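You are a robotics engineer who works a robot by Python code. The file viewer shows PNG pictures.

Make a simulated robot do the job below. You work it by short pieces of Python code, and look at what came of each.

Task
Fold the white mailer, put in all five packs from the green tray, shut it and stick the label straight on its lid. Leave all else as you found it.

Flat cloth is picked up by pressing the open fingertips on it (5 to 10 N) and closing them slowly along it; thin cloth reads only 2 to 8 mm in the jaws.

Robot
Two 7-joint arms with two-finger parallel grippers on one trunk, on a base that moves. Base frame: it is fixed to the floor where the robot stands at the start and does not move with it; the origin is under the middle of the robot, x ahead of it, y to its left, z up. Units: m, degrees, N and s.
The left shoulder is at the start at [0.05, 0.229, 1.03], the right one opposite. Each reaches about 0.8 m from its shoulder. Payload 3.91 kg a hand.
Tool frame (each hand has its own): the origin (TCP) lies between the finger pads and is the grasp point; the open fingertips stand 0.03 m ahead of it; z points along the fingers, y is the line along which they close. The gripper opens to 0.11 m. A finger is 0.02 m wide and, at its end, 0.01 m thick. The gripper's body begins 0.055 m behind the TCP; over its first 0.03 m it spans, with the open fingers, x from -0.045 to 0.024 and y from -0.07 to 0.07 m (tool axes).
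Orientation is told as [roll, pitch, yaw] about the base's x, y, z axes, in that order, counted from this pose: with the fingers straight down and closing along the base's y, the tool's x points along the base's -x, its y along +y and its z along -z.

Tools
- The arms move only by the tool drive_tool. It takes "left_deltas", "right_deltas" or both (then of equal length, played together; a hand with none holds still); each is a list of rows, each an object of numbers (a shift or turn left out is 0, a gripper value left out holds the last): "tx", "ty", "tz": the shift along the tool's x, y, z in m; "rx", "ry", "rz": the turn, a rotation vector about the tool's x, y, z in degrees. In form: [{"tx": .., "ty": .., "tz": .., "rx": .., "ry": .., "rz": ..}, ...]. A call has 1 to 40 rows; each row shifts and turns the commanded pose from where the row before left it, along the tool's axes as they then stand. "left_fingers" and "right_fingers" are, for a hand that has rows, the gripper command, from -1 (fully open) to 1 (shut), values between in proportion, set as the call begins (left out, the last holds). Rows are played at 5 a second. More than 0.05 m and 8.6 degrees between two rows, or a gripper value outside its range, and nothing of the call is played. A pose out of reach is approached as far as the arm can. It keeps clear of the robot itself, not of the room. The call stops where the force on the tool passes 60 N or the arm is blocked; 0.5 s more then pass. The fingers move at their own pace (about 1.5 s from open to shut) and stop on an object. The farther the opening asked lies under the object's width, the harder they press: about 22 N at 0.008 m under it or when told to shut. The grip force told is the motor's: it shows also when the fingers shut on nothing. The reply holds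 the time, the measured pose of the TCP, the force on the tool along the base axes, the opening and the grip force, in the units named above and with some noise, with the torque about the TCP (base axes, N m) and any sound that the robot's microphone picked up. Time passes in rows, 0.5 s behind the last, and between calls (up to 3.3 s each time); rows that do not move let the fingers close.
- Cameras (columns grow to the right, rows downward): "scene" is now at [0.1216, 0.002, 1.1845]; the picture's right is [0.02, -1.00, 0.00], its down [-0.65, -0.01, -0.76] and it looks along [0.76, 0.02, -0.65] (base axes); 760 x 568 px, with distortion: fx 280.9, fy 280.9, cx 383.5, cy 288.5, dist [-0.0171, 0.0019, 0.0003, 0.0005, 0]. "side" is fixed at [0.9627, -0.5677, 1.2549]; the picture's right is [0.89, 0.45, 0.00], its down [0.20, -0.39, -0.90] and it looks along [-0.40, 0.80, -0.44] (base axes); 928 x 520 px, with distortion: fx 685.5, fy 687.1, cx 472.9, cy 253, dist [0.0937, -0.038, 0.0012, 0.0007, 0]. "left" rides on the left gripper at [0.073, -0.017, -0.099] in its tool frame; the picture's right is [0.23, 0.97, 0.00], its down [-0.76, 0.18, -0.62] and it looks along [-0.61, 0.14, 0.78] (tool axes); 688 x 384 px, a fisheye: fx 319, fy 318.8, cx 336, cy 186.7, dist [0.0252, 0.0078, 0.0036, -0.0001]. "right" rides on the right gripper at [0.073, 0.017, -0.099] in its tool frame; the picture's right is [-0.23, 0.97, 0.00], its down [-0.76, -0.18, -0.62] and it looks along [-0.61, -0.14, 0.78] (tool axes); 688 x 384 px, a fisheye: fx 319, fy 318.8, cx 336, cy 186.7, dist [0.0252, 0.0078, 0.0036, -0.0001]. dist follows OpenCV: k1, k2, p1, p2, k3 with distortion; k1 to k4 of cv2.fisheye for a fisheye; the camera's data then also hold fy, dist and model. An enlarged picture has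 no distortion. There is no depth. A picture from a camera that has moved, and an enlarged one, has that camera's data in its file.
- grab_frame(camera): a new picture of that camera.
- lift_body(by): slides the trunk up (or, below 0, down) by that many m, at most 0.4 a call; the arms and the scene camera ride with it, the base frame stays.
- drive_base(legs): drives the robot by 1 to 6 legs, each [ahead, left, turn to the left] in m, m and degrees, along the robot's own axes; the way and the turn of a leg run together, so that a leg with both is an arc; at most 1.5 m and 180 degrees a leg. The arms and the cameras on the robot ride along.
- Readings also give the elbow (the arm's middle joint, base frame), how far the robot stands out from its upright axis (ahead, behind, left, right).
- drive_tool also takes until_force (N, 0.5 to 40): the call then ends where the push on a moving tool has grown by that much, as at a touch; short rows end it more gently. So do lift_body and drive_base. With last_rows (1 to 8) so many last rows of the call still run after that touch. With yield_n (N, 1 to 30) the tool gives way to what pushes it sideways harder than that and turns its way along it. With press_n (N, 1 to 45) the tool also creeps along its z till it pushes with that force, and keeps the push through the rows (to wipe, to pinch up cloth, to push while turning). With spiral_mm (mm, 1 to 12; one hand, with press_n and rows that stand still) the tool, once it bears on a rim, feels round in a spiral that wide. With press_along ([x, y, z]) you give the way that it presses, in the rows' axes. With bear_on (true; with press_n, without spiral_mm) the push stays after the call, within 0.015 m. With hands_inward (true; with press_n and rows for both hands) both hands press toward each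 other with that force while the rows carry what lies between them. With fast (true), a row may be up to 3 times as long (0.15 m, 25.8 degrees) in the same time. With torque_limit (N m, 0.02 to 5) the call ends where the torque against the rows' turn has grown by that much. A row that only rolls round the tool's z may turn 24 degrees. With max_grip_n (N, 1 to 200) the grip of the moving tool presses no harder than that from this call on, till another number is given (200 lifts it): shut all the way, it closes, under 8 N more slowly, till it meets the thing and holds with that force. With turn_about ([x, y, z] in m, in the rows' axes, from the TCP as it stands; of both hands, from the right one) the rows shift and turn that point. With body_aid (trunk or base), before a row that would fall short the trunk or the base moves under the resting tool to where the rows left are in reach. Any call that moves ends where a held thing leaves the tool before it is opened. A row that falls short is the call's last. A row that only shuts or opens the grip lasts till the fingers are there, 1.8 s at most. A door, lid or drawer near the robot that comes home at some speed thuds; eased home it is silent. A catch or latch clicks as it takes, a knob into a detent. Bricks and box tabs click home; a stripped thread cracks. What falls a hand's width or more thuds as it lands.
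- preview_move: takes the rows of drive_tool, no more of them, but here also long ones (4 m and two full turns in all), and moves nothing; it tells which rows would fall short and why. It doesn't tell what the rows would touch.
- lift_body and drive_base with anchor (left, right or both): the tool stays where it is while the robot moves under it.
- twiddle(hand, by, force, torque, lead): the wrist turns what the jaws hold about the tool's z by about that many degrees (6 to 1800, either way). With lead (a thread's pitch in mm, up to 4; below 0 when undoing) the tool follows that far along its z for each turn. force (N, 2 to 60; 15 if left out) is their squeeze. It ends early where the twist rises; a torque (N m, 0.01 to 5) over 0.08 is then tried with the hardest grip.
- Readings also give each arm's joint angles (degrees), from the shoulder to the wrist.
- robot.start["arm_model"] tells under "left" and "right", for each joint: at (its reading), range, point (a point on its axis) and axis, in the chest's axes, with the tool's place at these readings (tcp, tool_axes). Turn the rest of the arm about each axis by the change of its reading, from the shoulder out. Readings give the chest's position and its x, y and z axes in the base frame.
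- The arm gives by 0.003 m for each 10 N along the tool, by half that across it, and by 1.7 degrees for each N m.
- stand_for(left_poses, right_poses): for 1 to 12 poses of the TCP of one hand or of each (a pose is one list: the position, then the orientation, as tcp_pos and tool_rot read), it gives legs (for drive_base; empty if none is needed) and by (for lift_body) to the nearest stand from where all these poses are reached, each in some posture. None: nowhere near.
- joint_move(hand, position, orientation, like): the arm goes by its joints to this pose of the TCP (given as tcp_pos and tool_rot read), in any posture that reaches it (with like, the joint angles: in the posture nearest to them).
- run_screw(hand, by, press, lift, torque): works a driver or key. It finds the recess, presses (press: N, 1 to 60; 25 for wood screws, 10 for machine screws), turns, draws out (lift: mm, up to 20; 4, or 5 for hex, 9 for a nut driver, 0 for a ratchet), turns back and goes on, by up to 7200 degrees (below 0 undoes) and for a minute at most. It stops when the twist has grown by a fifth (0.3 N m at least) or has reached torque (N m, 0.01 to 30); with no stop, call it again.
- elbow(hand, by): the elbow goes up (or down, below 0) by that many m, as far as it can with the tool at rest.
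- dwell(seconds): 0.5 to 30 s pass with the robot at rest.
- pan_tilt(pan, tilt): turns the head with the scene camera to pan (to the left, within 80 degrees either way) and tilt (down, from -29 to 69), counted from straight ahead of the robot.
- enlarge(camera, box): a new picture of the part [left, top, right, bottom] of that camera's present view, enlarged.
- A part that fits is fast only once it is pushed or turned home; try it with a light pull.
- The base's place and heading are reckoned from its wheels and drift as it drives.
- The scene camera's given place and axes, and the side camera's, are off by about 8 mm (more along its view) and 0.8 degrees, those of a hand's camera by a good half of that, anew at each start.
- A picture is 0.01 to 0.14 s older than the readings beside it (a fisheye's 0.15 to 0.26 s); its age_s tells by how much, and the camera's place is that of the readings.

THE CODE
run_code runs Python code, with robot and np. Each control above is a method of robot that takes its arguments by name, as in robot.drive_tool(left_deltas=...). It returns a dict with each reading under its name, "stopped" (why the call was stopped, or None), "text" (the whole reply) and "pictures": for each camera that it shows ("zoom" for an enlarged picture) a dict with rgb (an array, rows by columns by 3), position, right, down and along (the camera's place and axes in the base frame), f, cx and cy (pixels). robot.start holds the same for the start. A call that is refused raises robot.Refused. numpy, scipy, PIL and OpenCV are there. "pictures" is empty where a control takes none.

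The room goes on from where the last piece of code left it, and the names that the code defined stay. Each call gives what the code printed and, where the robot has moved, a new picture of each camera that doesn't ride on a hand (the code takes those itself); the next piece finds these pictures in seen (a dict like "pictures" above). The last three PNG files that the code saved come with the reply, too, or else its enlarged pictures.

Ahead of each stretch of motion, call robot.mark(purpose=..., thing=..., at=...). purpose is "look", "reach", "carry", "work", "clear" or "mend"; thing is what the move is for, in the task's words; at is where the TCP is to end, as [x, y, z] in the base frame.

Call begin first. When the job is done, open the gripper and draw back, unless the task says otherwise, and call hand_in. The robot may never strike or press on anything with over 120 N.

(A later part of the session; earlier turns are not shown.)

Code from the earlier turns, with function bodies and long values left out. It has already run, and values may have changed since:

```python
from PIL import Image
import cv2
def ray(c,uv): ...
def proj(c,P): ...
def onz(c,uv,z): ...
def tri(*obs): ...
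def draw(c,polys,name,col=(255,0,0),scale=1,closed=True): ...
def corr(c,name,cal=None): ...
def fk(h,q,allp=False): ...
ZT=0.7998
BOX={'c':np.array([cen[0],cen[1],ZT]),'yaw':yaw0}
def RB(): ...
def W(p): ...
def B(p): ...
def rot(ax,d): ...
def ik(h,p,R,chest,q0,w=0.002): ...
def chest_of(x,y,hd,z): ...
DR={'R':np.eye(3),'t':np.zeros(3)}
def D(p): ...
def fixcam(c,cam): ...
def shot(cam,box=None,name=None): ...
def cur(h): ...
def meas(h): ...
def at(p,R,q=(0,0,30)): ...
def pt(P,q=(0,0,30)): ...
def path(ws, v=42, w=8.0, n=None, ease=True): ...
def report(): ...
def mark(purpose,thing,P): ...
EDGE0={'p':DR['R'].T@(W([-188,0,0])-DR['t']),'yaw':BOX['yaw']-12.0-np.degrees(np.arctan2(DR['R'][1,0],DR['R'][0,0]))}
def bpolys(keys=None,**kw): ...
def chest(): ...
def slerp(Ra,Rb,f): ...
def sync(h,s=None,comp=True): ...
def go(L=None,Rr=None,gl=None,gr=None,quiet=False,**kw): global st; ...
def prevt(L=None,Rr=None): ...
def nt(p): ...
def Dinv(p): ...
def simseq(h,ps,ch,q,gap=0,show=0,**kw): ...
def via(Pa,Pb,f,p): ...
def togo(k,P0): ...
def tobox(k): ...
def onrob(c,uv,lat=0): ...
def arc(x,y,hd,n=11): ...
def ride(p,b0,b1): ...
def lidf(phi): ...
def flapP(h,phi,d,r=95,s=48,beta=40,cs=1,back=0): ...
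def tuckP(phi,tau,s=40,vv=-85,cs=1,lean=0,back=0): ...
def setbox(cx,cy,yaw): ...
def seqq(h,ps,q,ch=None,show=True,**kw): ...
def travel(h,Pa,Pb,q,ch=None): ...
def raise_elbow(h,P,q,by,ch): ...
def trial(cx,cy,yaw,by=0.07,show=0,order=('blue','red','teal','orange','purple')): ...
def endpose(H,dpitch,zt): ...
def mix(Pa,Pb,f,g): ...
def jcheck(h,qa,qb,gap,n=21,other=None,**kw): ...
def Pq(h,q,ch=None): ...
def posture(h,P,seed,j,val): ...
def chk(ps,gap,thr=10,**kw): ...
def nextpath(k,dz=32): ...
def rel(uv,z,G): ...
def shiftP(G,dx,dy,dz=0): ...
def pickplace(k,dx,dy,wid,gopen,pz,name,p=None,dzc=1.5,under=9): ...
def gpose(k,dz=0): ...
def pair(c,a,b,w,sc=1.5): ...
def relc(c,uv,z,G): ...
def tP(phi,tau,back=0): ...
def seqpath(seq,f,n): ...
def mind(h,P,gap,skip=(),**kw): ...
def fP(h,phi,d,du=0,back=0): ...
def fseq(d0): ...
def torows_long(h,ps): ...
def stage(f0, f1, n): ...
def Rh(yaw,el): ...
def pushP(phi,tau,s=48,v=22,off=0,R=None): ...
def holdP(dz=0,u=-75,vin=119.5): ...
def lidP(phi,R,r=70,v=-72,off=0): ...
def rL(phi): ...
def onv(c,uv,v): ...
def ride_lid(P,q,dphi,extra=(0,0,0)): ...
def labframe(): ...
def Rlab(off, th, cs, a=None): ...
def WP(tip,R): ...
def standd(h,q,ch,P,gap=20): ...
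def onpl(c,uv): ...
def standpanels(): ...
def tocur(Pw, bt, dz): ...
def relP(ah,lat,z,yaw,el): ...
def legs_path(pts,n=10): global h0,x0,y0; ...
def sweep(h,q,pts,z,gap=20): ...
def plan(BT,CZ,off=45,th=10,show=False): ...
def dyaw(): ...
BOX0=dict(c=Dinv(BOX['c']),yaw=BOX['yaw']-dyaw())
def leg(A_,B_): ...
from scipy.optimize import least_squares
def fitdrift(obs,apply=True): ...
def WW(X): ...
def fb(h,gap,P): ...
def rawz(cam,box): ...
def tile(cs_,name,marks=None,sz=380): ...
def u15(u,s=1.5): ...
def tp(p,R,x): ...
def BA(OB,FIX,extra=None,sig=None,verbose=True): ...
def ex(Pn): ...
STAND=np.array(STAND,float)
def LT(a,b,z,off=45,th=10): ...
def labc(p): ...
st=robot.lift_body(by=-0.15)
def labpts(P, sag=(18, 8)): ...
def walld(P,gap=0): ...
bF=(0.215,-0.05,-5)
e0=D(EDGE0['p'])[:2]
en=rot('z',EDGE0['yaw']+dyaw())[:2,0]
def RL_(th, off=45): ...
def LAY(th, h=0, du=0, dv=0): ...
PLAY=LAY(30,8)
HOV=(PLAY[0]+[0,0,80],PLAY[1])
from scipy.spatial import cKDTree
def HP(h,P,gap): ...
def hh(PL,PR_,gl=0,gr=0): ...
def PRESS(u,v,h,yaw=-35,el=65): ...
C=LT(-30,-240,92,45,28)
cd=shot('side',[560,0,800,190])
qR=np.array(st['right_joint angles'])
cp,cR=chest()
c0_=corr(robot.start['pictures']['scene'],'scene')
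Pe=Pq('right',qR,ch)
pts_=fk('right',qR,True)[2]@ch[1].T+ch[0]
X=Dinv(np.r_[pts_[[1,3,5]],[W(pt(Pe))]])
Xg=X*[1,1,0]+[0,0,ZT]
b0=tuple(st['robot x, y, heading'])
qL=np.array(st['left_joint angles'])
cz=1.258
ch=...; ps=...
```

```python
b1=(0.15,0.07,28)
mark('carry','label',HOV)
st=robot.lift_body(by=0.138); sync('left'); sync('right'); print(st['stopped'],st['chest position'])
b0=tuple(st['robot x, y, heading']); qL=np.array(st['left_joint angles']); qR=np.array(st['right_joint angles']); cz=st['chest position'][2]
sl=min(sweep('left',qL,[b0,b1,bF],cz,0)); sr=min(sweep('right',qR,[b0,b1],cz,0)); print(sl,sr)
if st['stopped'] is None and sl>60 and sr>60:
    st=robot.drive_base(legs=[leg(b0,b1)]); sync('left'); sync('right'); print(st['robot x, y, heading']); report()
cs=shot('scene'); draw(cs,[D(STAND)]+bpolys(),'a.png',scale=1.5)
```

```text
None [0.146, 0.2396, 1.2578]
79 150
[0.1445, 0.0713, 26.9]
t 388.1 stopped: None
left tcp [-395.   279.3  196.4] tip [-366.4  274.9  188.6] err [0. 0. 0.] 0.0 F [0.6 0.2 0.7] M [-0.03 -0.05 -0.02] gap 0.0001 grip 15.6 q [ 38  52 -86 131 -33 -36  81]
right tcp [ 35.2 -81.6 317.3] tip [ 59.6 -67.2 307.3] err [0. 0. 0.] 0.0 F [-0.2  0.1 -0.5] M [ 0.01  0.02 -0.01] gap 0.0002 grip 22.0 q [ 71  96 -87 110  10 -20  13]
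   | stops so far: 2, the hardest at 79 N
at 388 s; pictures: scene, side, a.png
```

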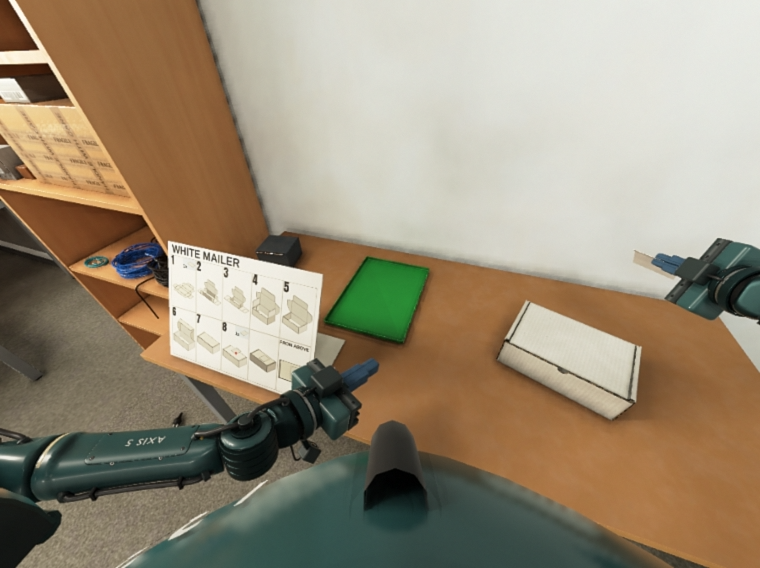

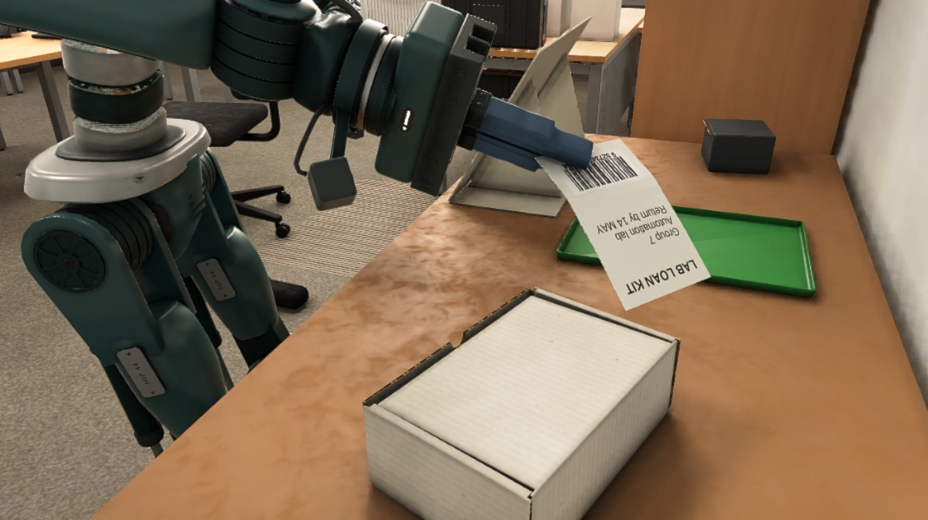

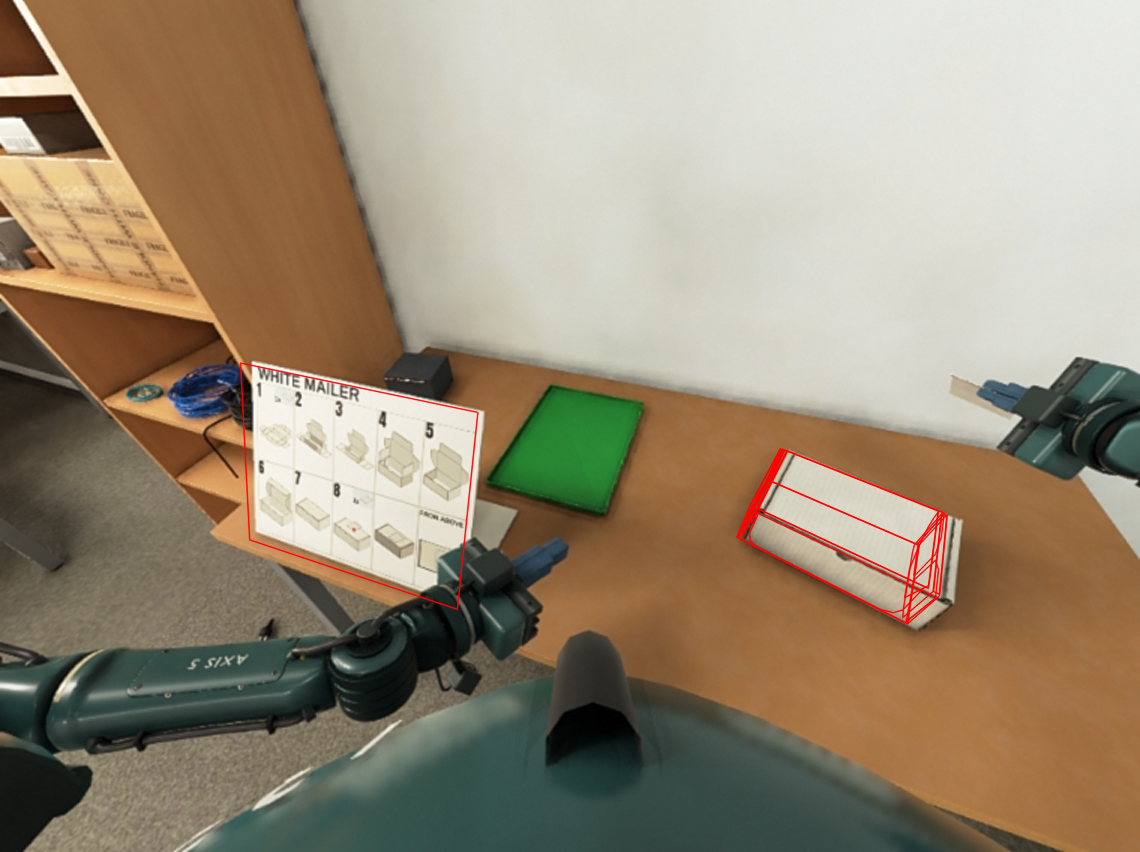

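```python
def boxtrue(p): return BOX0['c']+rot('z',BOX0['yaw'])@np.array(p)/1000
fitdrift([(cs,STAND[2],u15((252,362))),(cs,STAND[1],u15((485,411))),(cs,boxtrue((83,129,85)),u15((963,519)))][:2]+[(cs,boxtrue((83,-129,85)),u15((963,519))),(cs,boxtrue((-82,-129,0)),u15((919,630)))])
BOX['c']=D(BOX0['c']); BOX['yaw']=BOX0['yaw']+dyaw(); print(BOX)
draw(cs,[D(STAND)]+bpolys(),'a.png',scale=1.5)
e0=D(EDGE0['p'])[:2]; en=rot('z',EDGE0['yaw']+dyaw())[:2,0]
b0=tuple(st['robot x, y, heading']); qL=np.array(st['left_joint angles']); qR=np.array(st['right_joint angles'])
t_=BOX['c']+rot('z',BOX['yaw'])@[-0.572,-0.07,0]; bF=(t_[0],t_[1],BOX['yaw']+4.5); print(bF)
p2=legs_path([b0,bF],14); print('edge',[round((e0-np.array(p[:2]))@en,3) for p in p2][::3],'left',sweep('left',qL,[b0,bF],cz,0),leg(b0,bF))
Pa=cur('right'); print([hh(Pq('left',qL,chest_of(*p,cz)),Pa) for p in p2])
```

```text
[  7.69 -14.99  -0.77] res [-1.  -2.1  4.1  1.8 -3.1  0.2  0.9  1.6]
{'c': array([ 0.7972, -0.0793,  0.7998]), 'yaw': np.float64(-10.025473085908814)}
(np.float64(0.22177517177683914), np.float64(-0.048642840075663385), np.float64(-5.525473085908814))
edge [np.float64(0.299), np.float64(0.281), np.float64(0.267), np.float64(0.256), np.float64(0.249)] left [123, 135, 151, 168, 167, 153, 137, 120, 99, 78] [0.05441483887652413, -0.13397358034569312, -32.42547308590881]
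[450, 426, 401, 377, 353, 328, 305, 281, 258, 236, 215, 196, 178, 162]
at 388 s; pictures: a.png
```

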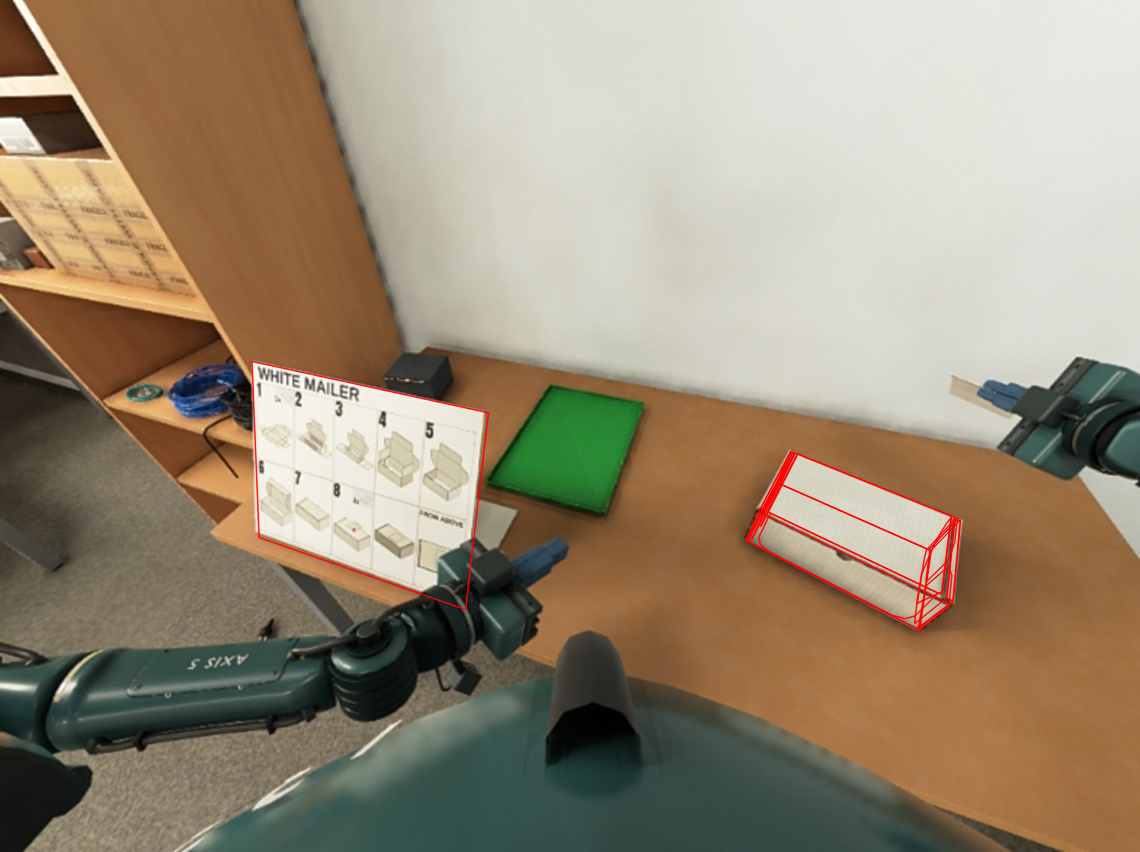

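```python
bF=(0.22,-0.06,-5.0)
st=robot.drive_base(legs=[leg(b0,bF)],anchor='right'); sync('left'); sync('right'); print(st['robot x, y, heading'],st['chest position']); report()
cs=shot('scene'); draw(cs,[D(STAND)]+bpolys(),'a.png',scale=1.5)
```

```text
[0.2195, -0.0583, -6.5] [0.2187, -0.0605, 1.256]
t 393.1 stopped: None
left tcp [-208.5  -15.7  196. ] tip [-186.6  -34.8  188.2] err [0. 0. 0.] 0.0 F [ 0.1 -0.5  0.8] M [ 0.    0.03 -0.02] gap 0.0001 grip 15.6 q [ 38  52 -86 131 -33 -36  81]
right tcp [ 35.5 -81.1 316.6] tip [ 60.  -66.9 306.7] err [0. 0. 0.] 0.0 F [-0.   0.2  0. ] M [-0.02 -0.01 -0.04] gap 0.0002 grip 21.8 q [ 76  34 -87 101  15 -44   2]
   | stops so far: 2, the hardest at 79 N
at 393 s; pictures: scene, side, a.png
```

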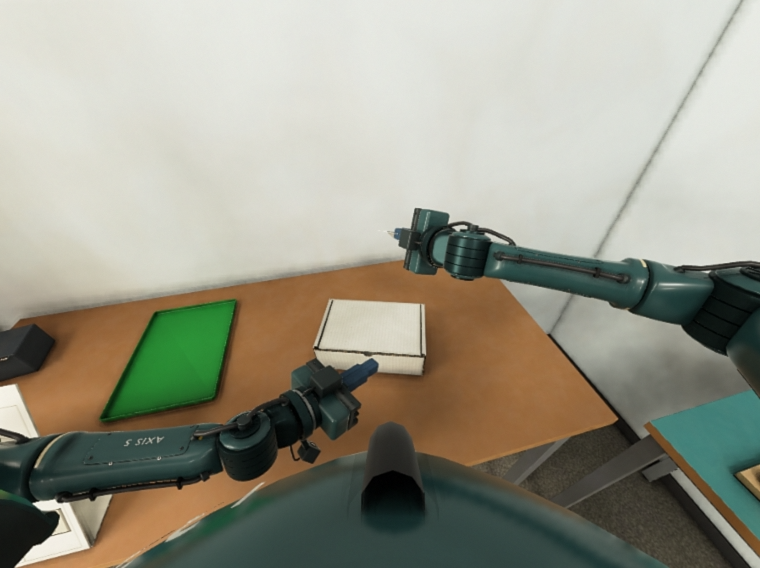

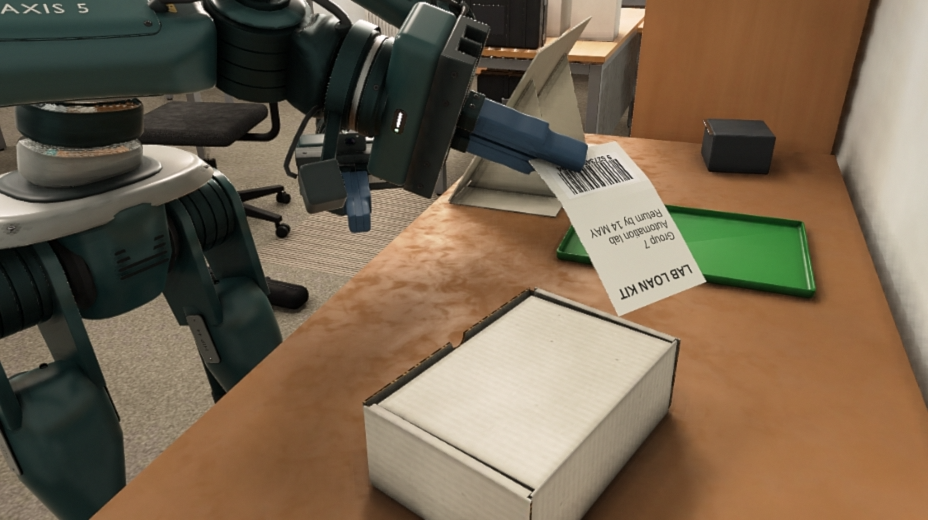

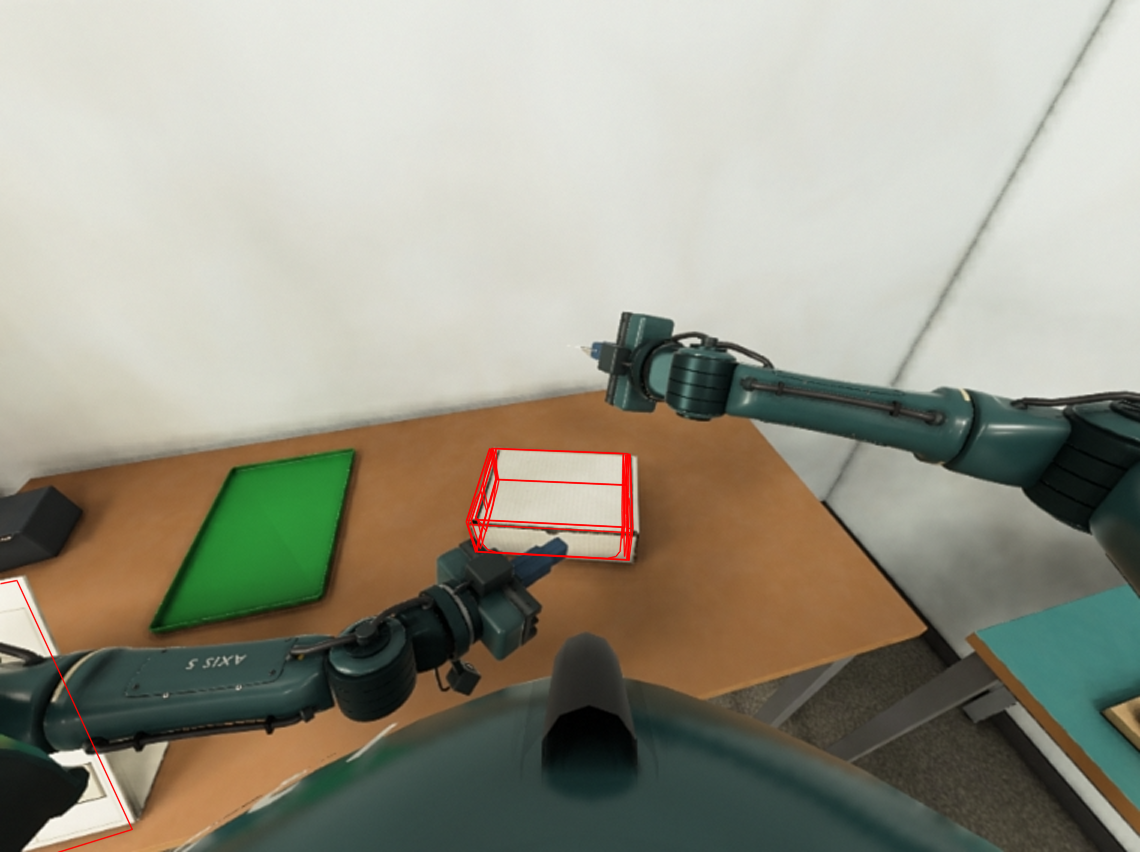

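```python
Bs=rawz('scene',[305,285,435,385]); Bd=rawz('side',[350,275,700,520]); Ld=rawz('side',[440,70,730,330])
Image.fromarray(cv2.resize(Bs['rgb'],None,fx=1.5,fy=1.5,interpolation=cv2.INTER_CUBIC)).save('a.png')
Image.fromarray(cv2.resize(Bd['rgb'],None,fx=1.5,fy=1.5,interpolation=cv2.INTER_CUBIC)).save('b.png')
Image.fromarray(cv2.resize(Ld['rgb'],None,fx=1.5,fy=1.5,interpolation=cv2.INTER_CUBIC)).save('c.png')
```

```text
at 393 s; pictures: a.png, b.png, c.png
```

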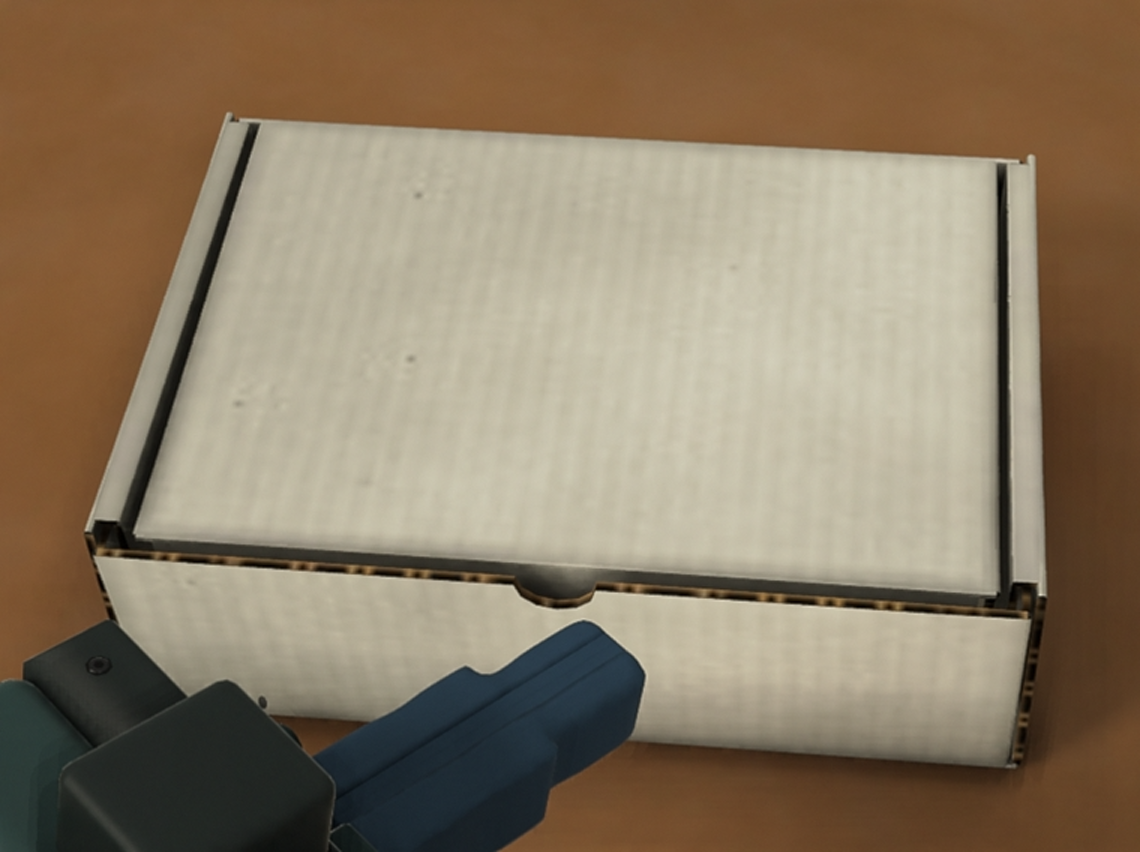

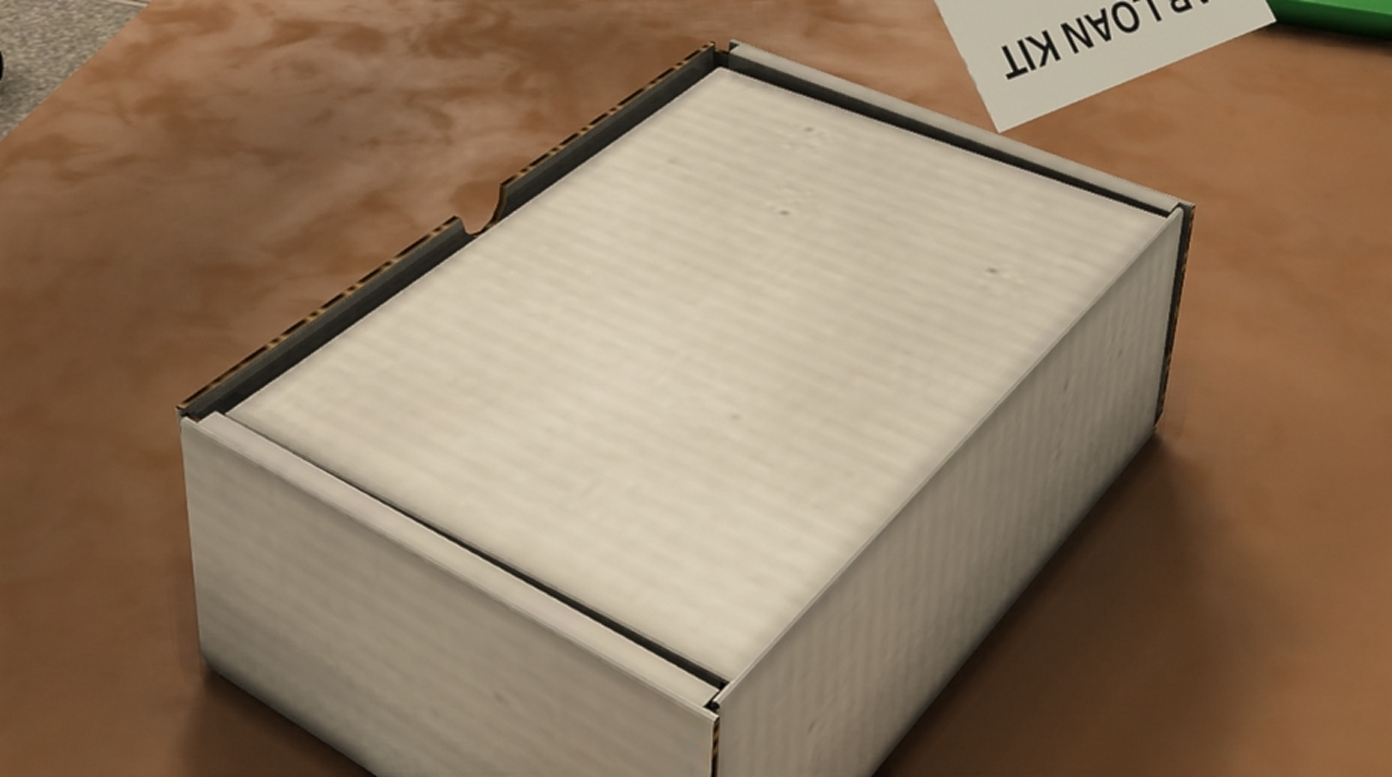

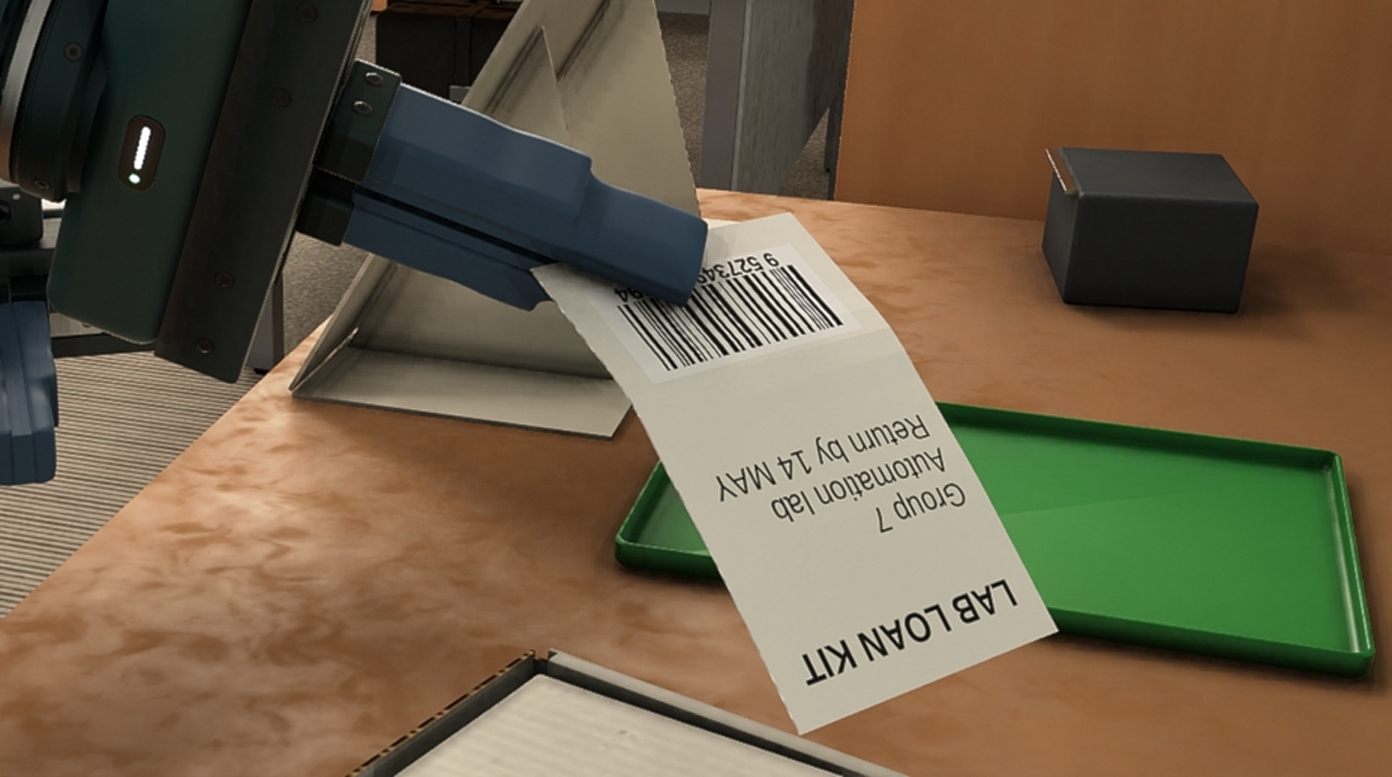

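```python
PS_={'FL':((134,537),(720,67)),'BL':((260,124),(1167,215)),'BR':((997,163),(728,681)),'s1':((418,194),(992,270)),'s2':((411,358),(784,213)),'s3':((238,403),(808,130)),'s4':((734,267),(735,417)),
 'oBL':((228,114),(1193,206)),'oBR':((1033,156),(716,716)),'nL':((515,580),(503,184)),'nR':((595,587),(457,218)),'wL':((96,553),(712,44)),'wR':((1030,615),(178,409))}
def sidecam(c,x):
    d=fixcam(c,'side'); Rz=rot('z',x[2]); c0=BOX['c']*[1,1,0]; d['position']=Rz@(d['position']-c0)+c0+np.r_[x[:2],0]/1000
    for k in('right','down','along'): d[k]=Rz@d[k]
    return d
sc=corr(Bs,'scene')
def f(x):
    d=sidecam(Bd,x); out=[]
    for k,(a,b) in PS_.items():
        P,r=tri((sc,u15(a)),(d,u15(b))); out.append(r[0]*2000*np.sign(np.cross(ray(sc,u15(a))[0],ray(d,u15(b))[0])@(sc['position']-d['position'])))
        if k in('oBL','oBR'): out.append(((P[2]-ZT)*1000-85)*1.0)
    return out
s=least_squares(f,np.zeros(3)); print(np.round(s.x,2),np.round(s.fun,1)); d=sidecam(Bd,s.x)
T3={k:tri((sc,u15(a)),(d,u15(b)))[0] for k,(a,b) in PS_.items()}
for k in T3: print(k,np.round(B(T3[k]),1))
print('FR',np.round(B(np.ravel(onz(sc,u15((997,594)),T3['FL'][2]))),1))
xs=s.x
```

```text
[-8.93 -9.14 -1.61] [-0.4 -0.8  0.   0.3  0.2  0.5  0.   0.2 -0.8 -0.6  0.8 -0.2  0.4  0.   0.3]
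FL [-79.8 109.2  80.3]
BL [ 78.6 106.2  84.9]
BR [  73.1 -129.1   85.3]
s1 [49.6 50.2 85. ]
s2 [-14.8  42.6  83. ]
s3 [-33.8  89.5  82.2]
s4 [ 25.1 -49.2  84.4]
oBL [ 82.7 117.3  84.2]
oBR [  76.6 -140.1   85.8]
nL [-90.7   2.9  84.5]
nR [-91.2 -18.7  83.7]
wL [-87.9 117.   83.1]
wR [ -93.6 -133.1   84.4]
FR [ -84.6 -124.9   80.3]
at 393 s; pictures: none, as the robot has not moved
```

```python
Rz=rot('z',xs[2]); c0=BOX['c']*[1,1,0]; DR['R']=Rz@DR['R']; DR['t']=Rz@(DR['t']-c0)+c0+np.r_[xs[:2],0]/1000
BOX['c']=W((-6.7,-9.65,0)); BOX['yaw']=BOX['yaw']-1.28; print(BOX, D(BOX0['c']),BOX0['yaw']+dyaw())
for k in T3: print(k,np.round(B(T3[k]),1),end='; ')
def lidz(u): return 83.3+0.033*(u-3.5)
LG=dict(d=14.2,w=4.8,yaw=0.,s1=14.,s2=4.,n=0.,tilt=0.)
def labpts(P,sag=None,g=None):
    g=g or LG; R=P[1]; tip=pt(P); sag=sag or (g['s1'],g['s2'])
    a=np.radians(45-g['yaw']); e=R@(np.cos(a)*np.array([0,0,1.])+np.sin(a)*np.array([1.,0,0])); n=-R[:,1]; w=np.cross(n,e)
    p=tip-g['d']*e+g['w']*w+g['n']*n; out=[p]; d=e
    for s in(g['tilt'],)+tuple(sag):
        d=rot(w,s)@d; p=p+38*d; out.append(p)
    out=np.array(out); return np.r_[out-37.5*w,(out+37.5*w)[::-1]]
Lc=fixcam(Ld,'side'); Pm=meas('right')
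ob=[(0,(532,268)),(7,(791,213)),(6,(889,325)),(3,(801,734)),(4,(1058,631))]
ks=['d','w','yaw','s1','s2','n']
def f(x):
    g=dict(LG); g.update(zip(ks,x)); X=WW(labpts(Pm,g=g)); return np.r_[np.concatenate([proj(Lc,X[i])[0]-u15(u) for i,u in ob]),x[5]*1.0,(x[4]-4)*0.3]
s=least_squares(f,[LG[k] for k in ks]); print(dict(zip(ks,np.round(s.x,2))),np.round(s.fun,1))
g=dict(LG); g.update(zip(ks,s.x)); gfit=g
draw(Lc,[WW(labpts(Pm,g=g))]+fb('right',0,Pm),'a.png',scale=1.5)
zr5=shot('right',[150,0,480,230]); draw(zr5,[WW(labpts(Pm,g=g))]+fb('right',0,Pm),'b.png',scale=1.3)
draw(shot('left'),[WW(labpts(Pm,g=g))]+bpolys(),'c.png',scale=1.6)
```

```text
{'c': array([ 0.7889, -0.0876,  0.7998]), 'yaw': np.float64(-11.305473085908814)} [ 0.7883 -0.0884  0.7998] -11.63783211241074
FL [-75.7 117.1  80.3]; BL [ 82.7 117.7  84.9]; BR [  82.5 -117.6   85.3]; s1 [54.9 61.1 85. ]; s2 [-9.3 52.  83. ]; s3 [-29.3  98.6  82.2]; s4 [ 32.7 -38.8  84.4]; oBL [ 86.6 128.9  84.2]; oBR [  86.2 -128.6   85.8]; nL [-84.3  10.7  84.5]; nR [-84.3 -10.9  83.7]; wL [-84.  124.8  83.1]; wR [ -84.2 -125.3   84.4]; {'d': np.float64(13.91), 'w': np.float64(4.51), 'yaw': np.float64(-1.06), 's1': np.float64(12.44), 's2': np.float64(4.4), 'n': np.float64(-0.95)} [-0.3 -0.1 -0.6 -1.5  0.7  1.   0.2 -0.3  0.   0.6 -0.9  0.1]
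at 393 s; pictures: a.png, b.png, c.png
```

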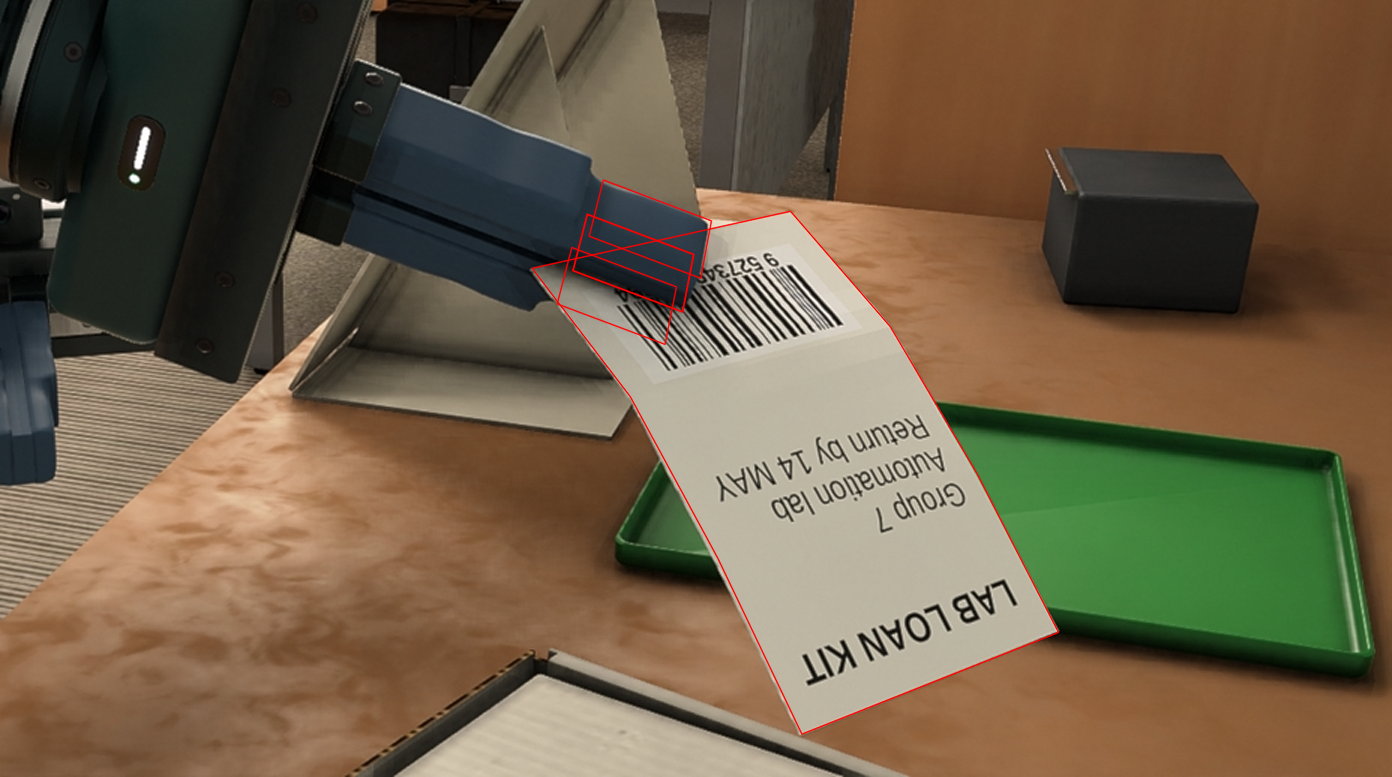

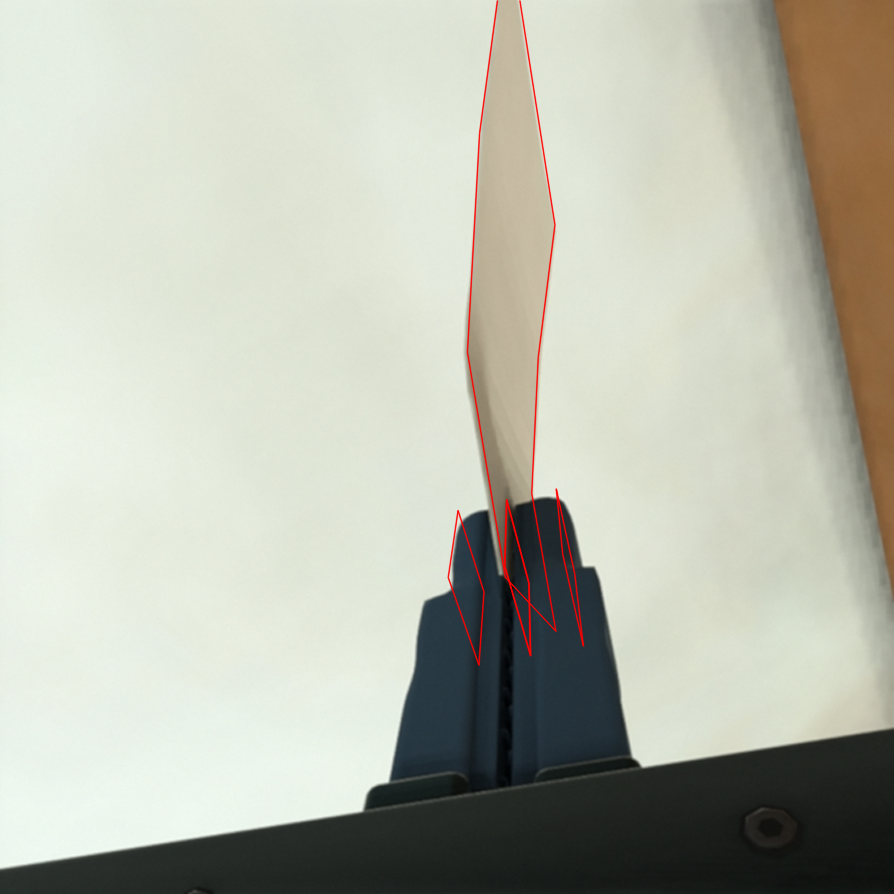

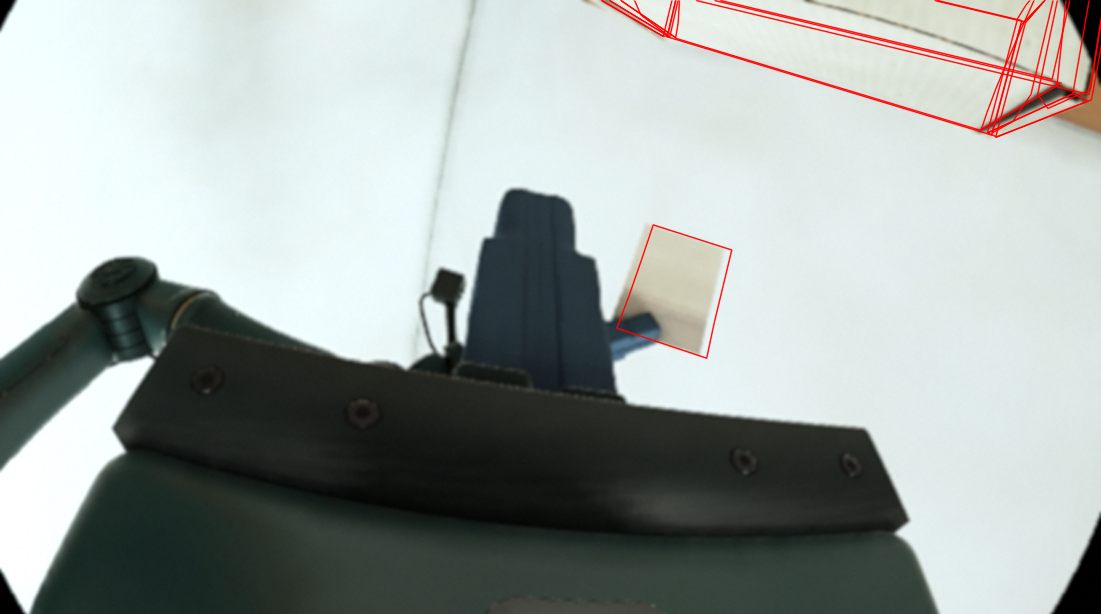

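```python
LG=gfit
def LAYP(th,hinge):
    R=RL_(th,45-LG['yaw']); e=rot('v',th)[:,0]; n=rot('v',th)[:,2]
    return at(np.array(hinge,float)-(38-LG['d'])*e-np.array([0,LG['w'],0])-LG['n']*n,R)
def shape(th,N,k=4.3):
    # slopes of middle and far piece with an upward push N (in piece weights) at the far edge
    def f(s):
        c2,c3=np.cos(np.radians(s)); return [k*(s[0]-th)-(19*c2+38*c2+19*c3-N*38*(c2+c3)), k*(s[1]-s[0])-(19*c3-N*38*c3)]
    return least_squares(f,[th,th]).x
def laypath(th=30,uf=60.5):
    out=[]
    for N in np.linspace(0,2.2,40):
        s=shape(th,N); 
        if s[1]<-1.9: break
        r=np.radians(s); out.append((uf-38*np.cos(r).sum(),lidz(uf)+0.5+38*np.sin(r).sum(),s))
    return out
lp=laypath(); print([(round(a,1),round(b,1),np.round(s).tolist()) for a,b,s in lp[::4]+[lp[-1]]])
hE=(60.5-75.6,0,lidz(-15)+6.5); PLAY=LAYP(30,hE); print(np.round(labpts(PLAY,(-22,-10)),1)[:4], mind('right',PLAY,0), mind('right',PLAY,8))
HOV=LAYP(30,(lp[0][0],0,lp[0][1]+14)); print(np.round(labpts(HOV),1)[[3,4]])
def PRESS(u,v,h,yaw=-35,el=65):
    R=Rh(yaw,el); X=np.array([[x,y,30] for x in(-10,10) for y in(-8,8)])@R.T; low=X[np.argsort(X[:,2])[:2]].mean(0)
    return (np.array([u,v,lidz(u)+h])-low,R)
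qL=np.array(st['left_joint angles']); qR=np.array(st['right_joint angles']); ch=chest()
for yaw,el in((-20,65),(-30,68),(-35,62),(-40,70)):
    SB=PRESS(35,95,50,yaw,el)
    wl=[cur('left'),(np.array([-170,70,215.]),slerp(cur('left')[1],SB[1],0.3)) ,SB]
    psl=path(wl,v=34,w=7); psr=path([cur('right'),HOV],n=len(psl))
    print(yaw,el,len(psl),'hh',min(hh(a,b) for a,b in zip(psl,psr)),'press hh',hh(PRESS(42,0,0,yaw,el),PLAY),'mind',min(mind('left',p,0) for p in psl),'lab',round(min(cKDTree(HP('left',a,0)).query(labpts(b))[0].min() for a,b in zip(psl,psr))))
    q=simseq('left',psl,ch,qL,0); q=simseq('left',path([SB,PRESS(42,0,12,yaw,el),PRESS(42,0,0,yaw,el),PRESS(-35,0,0,yaw,el)],v=20),ch,q,0)
simseq('right',psr+path([HOV,PLAY],v=15),ch,qR,0)
```

```text
[(np.float64(6.2), np.float64(138.8), [43.0, 46.0]), (np.float64(3.4), np.float64(135.8), [40.0, 42.0]), (np.float64(0.5), np.float64(132.3), [38.0, 38.0]), (np.float64(-2.5), np.float64(128.2), [35.0, 33.0]), (np.float64(-5.4), np.float64(123.4), [31.0, 28.0]), (np.float64(-8.2), np.float64(118.0), [28.0, 23.0]), (np.float64(-10.6), np.float64(112.0), [24.0, 17.0]), (np.float64(-12.6), np.float64(105.6), [20.0, 11.0]), (np.float64(-13.9), np.float64(99.0), [16.0, 4.0]), (np.float64(-14.7), np.float64(92.4), [12.0, -2.0]), (np.float64(-14.7), np.float64(92.4), [12.0, -2.0])]
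[[-48.  -37.5 108.2]
 [-15.1 -37.5  89.2]
 [ 22.5 -37.5  83.9]
 [ 60.5 -37.5  85.2]] (np.float64(5.7), 'body/F') (np.float64(3.4), 'f+/lid')
[[ 60.2 -37.5  99.4]
 [ 60.2  37.5  99.4]]
-20 65 11 hh 59 press hh 33 mind (np.float64(50.1), 'f+/lid') lab 38
  end [ 80  30 -96  76  73 -55  27] err 0.0 margin 9 stand 86 box 210 table 214
  end [  75   23 -101   87   56  -56   52] err 0.0 margin 37 stand 159 box 158 table 242
-30 68 11 hh 64 press hh 37 mind (np.float64(50.1), 'f+/lid') lab 44
  end [  83   28 -100   71   84  -54   11] err 0.0 margin 9 stand 86 box 214 table 215
  end [  80   22 -106   84   68  -51   37] err 0.0 margin 36 stand 174 box 162 table 246
-35 62 11 hh 69 press hh 28 mind (np.float64(50.1), 'f+/lid') lab 44
  end [  85   32 -105   76   87  -44    6] err 0.0 margin 9 stand 86 box 206 table 213
  end [  81   25 -110   88   64  -42   38] err 0.0 margin 37 stand 167 box 153 table 237
-40 70 11 hh 67 press hh 37 mind (np.float64(50.1), 'f+/lid') lab 41
  end [  85   26 -104   67   94  -54   -5] err 0.0 margin 9 stand 86 box 217 table 215
  end [  83   21 -111   81   79  -47   22] err 0.0 margin 34 stand 188 box 164 table 248
  end [ 45  29 -83  92 -17 -19   5] err 0.0 margin 43 stand 537 box 86 table 134
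at 393 s; pictures: none, as the robot has not moved
```

```python
TH=33; lp=laypath(TH); print([(round(a,1),round(b,1),np.round(s).tolist()) for a,b,s in [lp[0],lp[-1]]])
HOV=LAYP(TH,(lp[0][0],0,lp[0][1]+14)); PLAY=LAYP(TH,(-14.9,0,lidz(-15)+7.5)); print(mind('right',PLAY,0),mind('right',PLAY,8))
YL,EL=-30,68; SB=PRESS(35,95,50,YL,EL)
wl=[cur('left'),(np.array([-130,60,205.]),slerp(cur('left')[1],SB[1],0.35)),SB]
psl=path(wl,v=32,w=7); psr=path([cur('right'),HOV],n=len(psl))
print(len(psl),'hh',min(hh(a,b) for a,b in zip(psl,psr)),'mind',min(mind('left',p,0) for p in psl),'lab',round(min(cKDTree(HP('left',a,0)).query(labpts(b))[0].min() for a,b in zip(psl,psr))))
simseq('left',psl,ch,qL,0,show=2); simseq('right',psr,ch,qR,0); r=prevt(psl,psr)
if 'every row' in r['text']:
    mark('carry','label',HOV); go(psl,psr)
    Pm=meas('right'); tg=WW([[-53.5,-37.5,lidz(-53.5)],[60.5,-37.5,lidz(60.5)],[60.5,37.5,lidz(60.5)],[-53.5,37.5,lidz(-53.5)]])
    Hs=shot('scene',[305,270,435,385]); draw(Hs,[WW(labpts(Pm)),tg],'a.png',scale=1.5)
    Hd=shot('side',[400,220,700,480]); draw(Hd,[WW(labpts(Pm)),tg],'b.png',scale=1.5)
    draw(shot('left'),[WW(labpts(Pm)),tg],'c.png',scale=1.6)
```

```text
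[(np.float64(8.4), np.float64(141.0), [45.0, 48.0]), (np.float64(-14.5), np.float64(93.1), [13.0, -2.0])]
(np.float64(8.3), 'body/F') (np.float64(5.5), 'f+/lid')
10 hh 62 mind (np.float64(50.1), 'f+/lid') lab 43
    0 [-170  -15  190] [ 42  55 -87 132 -25 -36  79] [  0  12  82 255 213]
    2 [-130   32  190] [ 61  59 -94 129   4 -33  68] [  0  15  93 245 252]
    4 [-78  60 183] [  80   54 -104  118   38  -34   51] [  0  26 115 232 285]
    6 [-23  79 166] [  87   44 -107  101   66  -39   32] [  0  40 140 221 301]
    8 [ 31  89 144] [  86   31 -105   78   84  -49   15] [  0  42 168 216 300]
  end [  85   28 -104   71   87  -52   11] err 0.0 margin 12 stand 82 box 214 table 213
  end [ 61  32 -90  97   2 -23   3] err 0.0 margin 43 stand 542 box 136 table 208
preview: every row is in reach
t 395.7 stopped: None
left tcp [ 31.7  96.9 166. ] tip [ 41.3  91.2 138.2] err [-1.6  0.9  0.1] 0.3 F [-0.1 -0.2  0.3] M [-0.01  0.03 -0.04] gap 0.0001 grip 15.8 q [  89   27 -110   72   91  -49   12]
right tcp [-30.3 -25.7 180. ] tip [-12.9  -4.1 168.6] err [-1.6  0.4 -0.3] 0.1 F [-0.1 -0.2 -0.5] M [-0.02 -0.   -0.01] gap 0.0002 grip 22.1 q [ 61  32 -90  97   3 -23   1]
   | left joints allow a turn about the tool's z of: [180.0, -160.0]
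   | right joints allow a turn about the tool's z of: [220.0, -260.0]
   | stops so far: 2, the hardest at 79 N
at 396 s; pictures: scene, side, a.png, b.png, c.png
```

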